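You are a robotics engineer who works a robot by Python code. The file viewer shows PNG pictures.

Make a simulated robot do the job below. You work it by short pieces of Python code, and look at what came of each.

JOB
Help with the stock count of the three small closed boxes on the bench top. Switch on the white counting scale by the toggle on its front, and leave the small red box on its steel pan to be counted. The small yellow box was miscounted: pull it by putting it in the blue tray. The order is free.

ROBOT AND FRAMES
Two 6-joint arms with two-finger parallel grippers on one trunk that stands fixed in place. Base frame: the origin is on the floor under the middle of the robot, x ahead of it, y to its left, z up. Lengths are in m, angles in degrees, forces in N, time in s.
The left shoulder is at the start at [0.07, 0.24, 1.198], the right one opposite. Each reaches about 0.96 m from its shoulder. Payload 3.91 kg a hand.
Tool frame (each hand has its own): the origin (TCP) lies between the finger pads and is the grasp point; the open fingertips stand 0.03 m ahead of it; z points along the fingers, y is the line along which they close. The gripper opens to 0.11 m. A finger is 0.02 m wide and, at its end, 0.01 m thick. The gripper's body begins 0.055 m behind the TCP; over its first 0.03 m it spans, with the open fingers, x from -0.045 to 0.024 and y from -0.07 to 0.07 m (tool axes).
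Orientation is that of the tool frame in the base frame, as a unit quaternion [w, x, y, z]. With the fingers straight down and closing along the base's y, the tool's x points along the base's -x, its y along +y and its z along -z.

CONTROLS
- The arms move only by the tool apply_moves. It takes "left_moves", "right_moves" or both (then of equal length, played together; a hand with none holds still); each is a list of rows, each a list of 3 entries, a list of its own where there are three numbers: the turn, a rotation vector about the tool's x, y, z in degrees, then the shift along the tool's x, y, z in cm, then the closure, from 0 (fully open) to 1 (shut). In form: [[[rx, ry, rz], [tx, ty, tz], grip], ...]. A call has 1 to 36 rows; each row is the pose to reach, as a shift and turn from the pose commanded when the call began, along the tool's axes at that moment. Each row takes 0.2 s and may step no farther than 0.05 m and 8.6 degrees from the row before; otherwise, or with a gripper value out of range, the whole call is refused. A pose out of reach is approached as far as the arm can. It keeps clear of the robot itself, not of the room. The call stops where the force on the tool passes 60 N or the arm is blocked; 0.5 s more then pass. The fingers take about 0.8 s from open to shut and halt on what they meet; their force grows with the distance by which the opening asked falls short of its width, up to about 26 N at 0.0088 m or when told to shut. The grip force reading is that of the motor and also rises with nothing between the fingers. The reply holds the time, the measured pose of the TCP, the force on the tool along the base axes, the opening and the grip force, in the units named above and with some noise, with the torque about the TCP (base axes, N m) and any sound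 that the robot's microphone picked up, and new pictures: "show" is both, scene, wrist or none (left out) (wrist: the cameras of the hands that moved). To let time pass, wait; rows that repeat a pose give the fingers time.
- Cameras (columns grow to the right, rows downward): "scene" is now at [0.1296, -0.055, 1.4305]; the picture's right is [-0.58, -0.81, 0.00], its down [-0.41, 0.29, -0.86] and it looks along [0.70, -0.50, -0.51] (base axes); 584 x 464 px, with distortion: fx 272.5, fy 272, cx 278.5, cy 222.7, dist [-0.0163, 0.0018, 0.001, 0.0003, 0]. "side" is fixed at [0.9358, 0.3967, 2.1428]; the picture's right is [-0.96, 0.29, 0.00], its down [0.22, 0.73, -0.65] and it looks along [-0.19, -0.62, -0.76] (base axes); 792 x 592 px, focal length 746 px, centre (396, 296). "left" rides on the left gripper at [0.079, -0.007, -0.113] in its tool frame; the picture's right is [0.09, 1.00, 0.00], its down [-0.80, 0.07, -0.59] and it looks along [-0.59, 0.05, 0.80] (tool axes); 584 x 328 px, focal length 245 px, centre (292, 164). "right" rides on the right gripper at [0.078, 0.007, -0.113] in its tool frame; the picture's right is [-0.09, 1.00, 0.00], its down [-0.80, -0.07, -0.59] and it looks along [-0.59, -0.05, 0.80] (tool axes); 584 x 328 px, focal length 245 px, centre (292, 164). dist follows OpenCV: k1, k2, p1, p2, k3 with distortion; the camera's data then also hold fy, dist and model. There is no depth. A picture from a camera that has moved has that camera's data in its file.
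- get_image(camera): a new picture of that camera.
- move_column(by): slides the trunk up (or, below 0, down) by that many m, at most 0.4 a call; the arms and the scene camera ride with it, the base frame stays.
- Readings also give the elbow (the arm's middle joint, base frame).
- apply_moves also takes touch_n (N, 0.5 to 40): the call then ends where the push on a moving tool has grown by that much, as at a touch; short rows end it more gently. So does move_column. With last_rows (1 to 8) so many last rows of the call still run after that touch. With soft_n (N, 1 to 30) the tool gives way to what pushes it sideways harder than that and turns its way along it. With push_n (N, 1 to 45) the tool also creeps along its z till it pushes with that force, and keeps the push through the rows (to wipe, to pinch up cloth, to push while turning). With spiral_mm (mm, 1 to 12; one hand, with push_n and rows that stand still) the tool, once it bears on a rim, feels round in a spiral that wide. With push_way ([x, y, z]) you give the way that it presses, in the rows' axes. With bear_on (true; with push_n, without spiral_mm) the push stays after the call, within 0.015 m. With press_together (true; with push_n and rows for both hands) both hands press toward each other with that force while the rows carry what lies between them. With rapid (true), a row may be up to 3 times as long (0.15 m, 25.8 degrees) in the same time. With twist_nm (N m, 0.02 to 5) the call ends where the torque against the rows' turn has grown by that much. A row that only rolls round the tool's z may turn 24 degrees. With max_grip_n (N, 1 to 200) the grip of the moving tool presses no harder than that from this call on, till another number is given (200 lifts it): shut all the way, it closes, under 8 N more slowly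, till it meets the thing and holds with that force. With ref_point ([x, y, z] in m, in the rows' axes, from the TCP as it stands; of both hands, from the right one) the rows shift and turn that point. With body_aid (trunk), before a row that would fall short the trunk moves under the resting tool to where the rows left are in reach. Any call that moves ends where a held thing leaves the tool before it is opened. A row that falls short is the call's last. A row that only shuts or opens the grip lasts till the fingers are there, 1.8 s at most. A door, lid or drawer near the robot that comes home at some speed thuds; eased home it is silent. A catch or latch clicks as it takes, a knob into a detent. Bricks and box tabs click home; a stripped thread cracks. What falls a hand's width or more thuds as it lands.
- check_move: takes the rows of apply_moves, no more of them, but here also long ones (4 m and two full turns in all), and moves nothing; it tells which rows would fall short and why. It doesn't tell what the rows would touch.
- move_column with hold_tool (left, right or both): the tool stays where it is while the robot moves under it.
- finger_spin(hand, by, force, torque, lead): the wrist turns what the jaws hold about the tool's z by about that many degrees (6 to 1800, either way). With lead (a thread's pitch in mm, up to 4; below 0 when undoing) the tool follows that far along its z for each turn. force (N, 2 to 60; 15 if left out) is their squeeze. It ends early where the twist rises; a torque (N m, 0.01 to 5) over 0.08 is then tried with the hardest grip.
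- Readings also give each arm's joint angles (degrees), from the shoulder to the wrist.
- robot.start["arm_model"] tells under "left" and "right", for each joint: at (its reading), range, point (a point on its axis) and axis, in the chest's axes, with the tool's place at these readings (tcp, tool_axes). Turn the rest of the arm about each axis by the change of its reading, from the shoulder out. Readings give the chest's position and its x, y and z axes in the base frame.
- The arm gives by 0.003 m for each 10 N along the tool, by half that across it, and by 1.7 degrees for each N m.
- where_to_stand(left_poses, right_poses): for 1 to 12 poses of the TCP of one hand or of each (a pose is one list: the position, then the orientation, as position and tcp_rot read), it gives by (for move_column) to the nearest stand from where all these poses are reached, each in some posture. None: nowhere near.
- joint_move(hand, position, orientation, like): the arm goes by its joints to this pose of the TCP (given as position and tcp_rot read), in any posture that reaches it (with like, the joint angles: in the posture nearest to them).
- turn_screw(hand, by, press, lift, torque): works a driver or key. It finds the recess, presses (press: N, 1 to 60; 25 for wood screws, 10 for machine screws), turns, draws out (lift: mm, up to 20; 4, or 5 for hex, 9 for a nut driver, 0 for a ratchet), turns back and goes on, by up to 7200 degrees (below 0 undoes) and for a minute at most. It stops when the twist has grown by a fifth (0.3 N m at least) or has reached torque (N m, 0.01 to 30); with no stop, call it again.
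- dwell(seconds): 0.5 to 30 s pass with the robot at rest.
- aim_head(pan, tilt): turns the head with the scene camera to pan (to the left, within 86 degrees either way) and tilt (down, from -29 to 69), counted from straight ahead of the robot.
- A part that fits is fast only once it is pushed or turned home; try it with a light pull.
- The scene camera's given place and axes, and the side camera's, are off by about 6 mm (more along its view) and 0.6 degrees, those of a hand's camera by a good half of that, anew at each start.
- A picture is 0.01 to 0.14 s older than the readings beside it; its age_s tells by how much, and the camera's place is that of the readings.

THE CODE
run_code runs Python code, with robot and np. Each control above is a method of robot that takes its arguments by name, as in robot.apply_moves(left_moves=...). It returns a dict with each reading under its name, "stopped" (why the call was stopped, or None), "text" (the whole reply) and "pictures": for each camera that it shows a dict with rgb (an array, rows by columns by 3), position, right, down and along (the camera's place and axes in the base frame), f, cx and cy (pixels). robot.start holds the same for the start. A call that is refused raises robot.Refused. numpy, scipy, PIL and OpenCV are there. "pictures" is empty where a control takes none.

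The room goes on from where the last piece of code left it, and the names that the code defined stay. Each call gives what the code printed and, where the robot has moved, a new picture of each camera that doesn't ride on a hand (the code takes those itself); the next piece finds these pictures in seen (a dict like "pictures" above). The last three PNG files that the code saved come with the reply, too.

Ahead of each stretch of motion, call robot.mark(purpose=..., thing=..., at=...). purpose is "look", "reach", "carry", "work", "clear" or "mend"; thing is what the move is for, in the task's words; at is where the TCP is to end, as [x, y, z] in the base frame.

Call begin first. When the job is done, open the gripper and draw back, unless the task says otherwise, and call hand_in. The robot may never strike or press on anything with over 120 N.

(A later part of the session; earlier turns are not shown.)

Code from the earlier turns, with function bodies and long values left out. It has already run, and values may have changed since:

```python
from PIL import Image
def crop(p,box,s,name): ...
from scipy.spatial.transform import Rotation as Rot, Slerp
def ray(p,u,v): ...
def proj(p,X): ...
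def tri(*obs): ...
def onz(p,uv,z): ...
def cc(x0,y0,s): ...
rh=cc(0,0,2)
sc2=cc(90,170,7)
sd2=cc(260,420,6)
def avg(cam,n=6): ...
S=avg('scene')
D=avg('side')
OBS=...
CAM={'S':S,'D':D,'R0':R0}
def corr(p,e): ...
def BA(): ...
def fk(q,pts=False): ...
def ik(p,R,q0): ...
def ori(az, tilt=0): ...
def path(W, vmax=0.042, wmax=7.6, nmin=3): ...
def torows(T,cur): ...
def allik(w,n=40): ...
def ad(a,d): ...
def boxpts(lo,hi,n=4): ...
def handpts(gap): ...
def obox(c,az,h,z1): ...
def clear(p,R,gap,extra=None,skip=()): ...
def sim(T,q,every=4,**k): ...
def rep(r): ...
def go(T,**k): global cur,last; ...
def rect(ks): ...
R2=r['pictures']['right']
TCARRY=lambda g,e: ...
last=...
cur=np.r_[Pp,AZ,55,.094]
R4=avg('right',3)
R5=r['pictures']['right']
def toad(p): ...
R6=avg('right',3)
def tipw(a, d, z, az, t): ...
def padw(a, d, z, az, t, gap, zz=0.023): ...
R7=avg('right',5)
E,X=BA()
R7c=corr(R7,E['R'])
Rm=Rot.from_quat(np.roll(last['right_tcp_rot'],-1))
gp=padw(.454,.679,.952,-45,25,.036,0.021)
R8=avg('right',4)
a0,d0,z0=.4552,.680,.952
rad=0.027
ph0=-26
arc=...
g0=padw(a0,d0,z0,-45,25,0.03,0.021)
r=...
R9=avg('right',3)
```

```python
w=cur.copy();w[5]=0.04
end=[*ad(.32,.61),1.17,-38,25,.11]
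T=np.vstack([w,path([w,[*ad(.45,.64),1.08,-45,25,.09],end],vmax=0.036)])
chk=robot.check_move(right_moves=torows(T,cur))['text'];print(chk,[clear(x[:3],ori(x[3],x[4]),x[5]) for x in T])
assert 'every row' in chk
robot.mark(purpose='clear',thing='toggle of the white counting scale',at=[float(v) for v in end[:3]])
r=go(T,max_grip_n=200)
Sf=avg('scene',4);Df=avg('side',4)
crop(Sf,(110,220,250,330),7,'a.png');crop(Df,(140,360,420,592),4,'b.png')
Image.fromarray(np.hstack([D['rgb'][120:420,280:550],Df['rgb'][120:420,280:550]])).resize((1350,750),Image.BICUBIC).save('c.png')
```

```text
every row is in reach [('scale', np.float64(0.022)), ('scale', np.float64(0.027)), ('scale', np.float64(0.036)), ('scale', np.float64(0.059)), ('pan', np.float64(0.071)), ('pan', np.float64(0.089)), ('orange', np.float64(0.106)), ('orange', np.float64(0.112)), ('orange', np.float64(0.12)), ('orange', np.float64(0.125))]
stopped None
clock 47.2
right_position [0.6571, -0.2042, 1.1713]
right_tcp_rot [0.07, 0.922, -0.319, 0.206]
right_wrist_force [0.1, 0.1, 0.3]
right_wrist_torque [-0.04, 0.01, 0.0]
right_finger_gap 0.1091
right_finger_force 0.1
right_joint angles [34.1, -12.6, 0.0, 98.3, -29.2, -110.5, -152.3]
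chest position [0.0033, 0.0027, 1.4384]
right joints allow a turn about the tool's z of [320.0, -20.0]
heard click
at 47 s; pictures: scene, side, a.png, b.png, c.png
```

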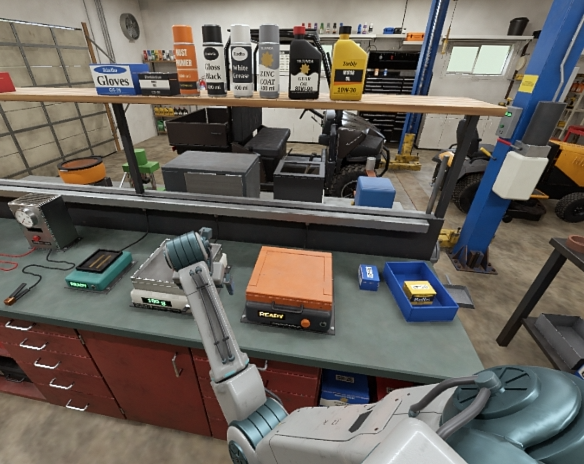

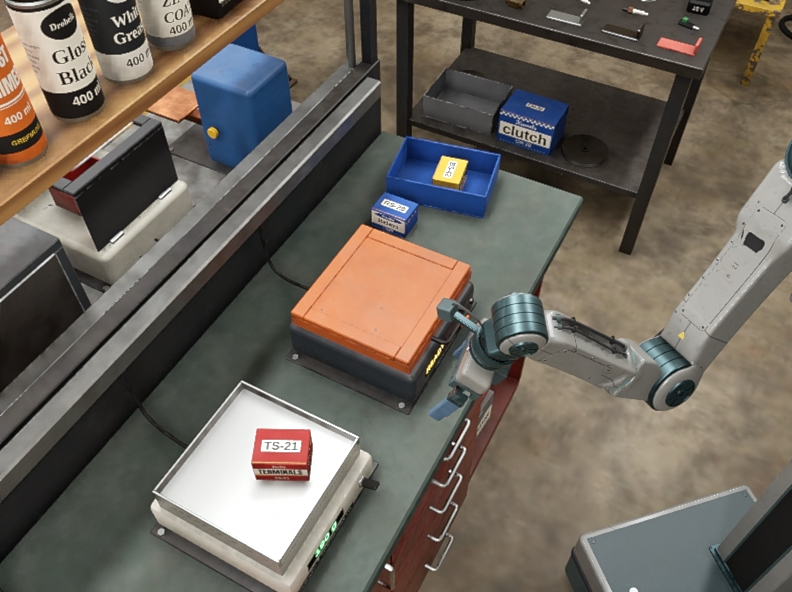

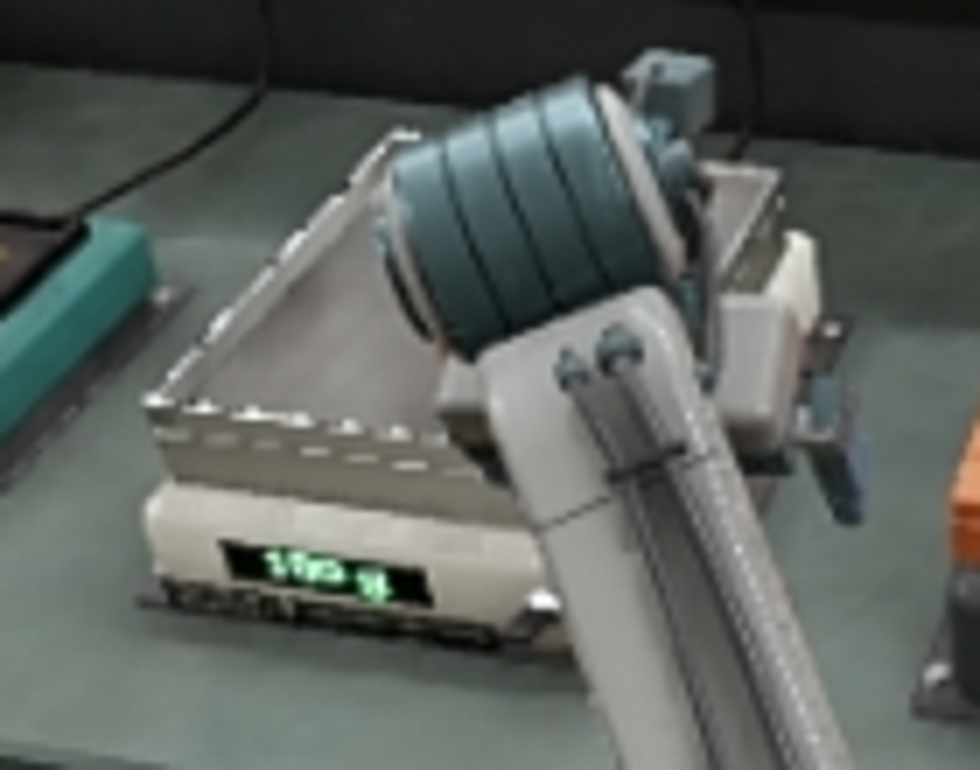

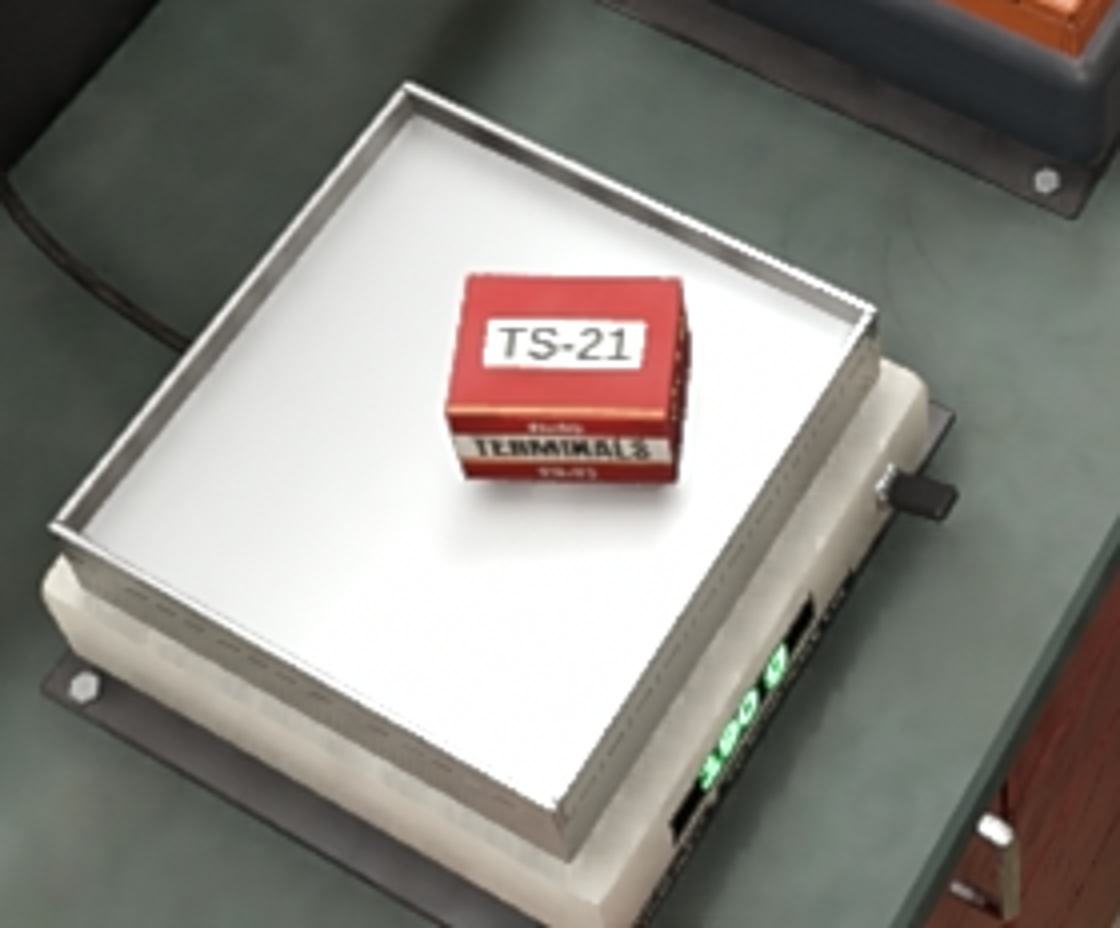

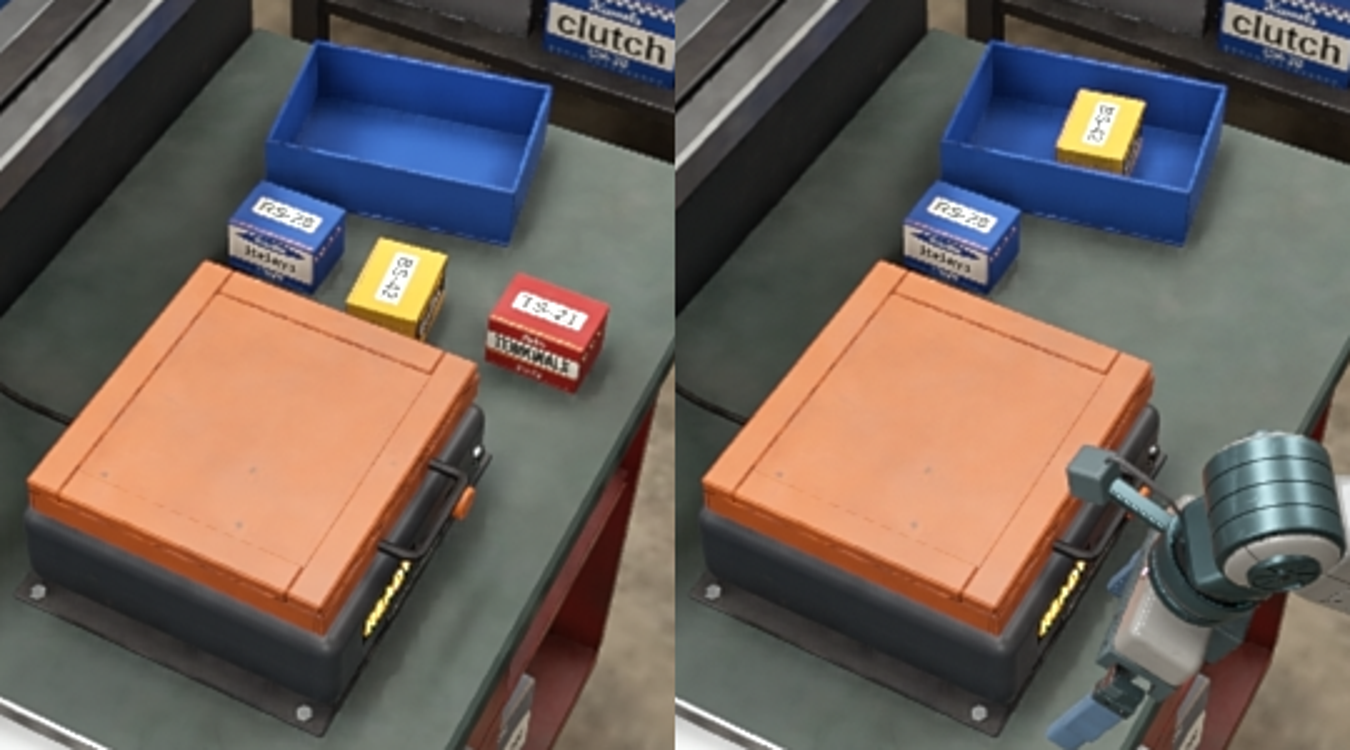

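Request:
hand_in()

```text
Handed in.
```

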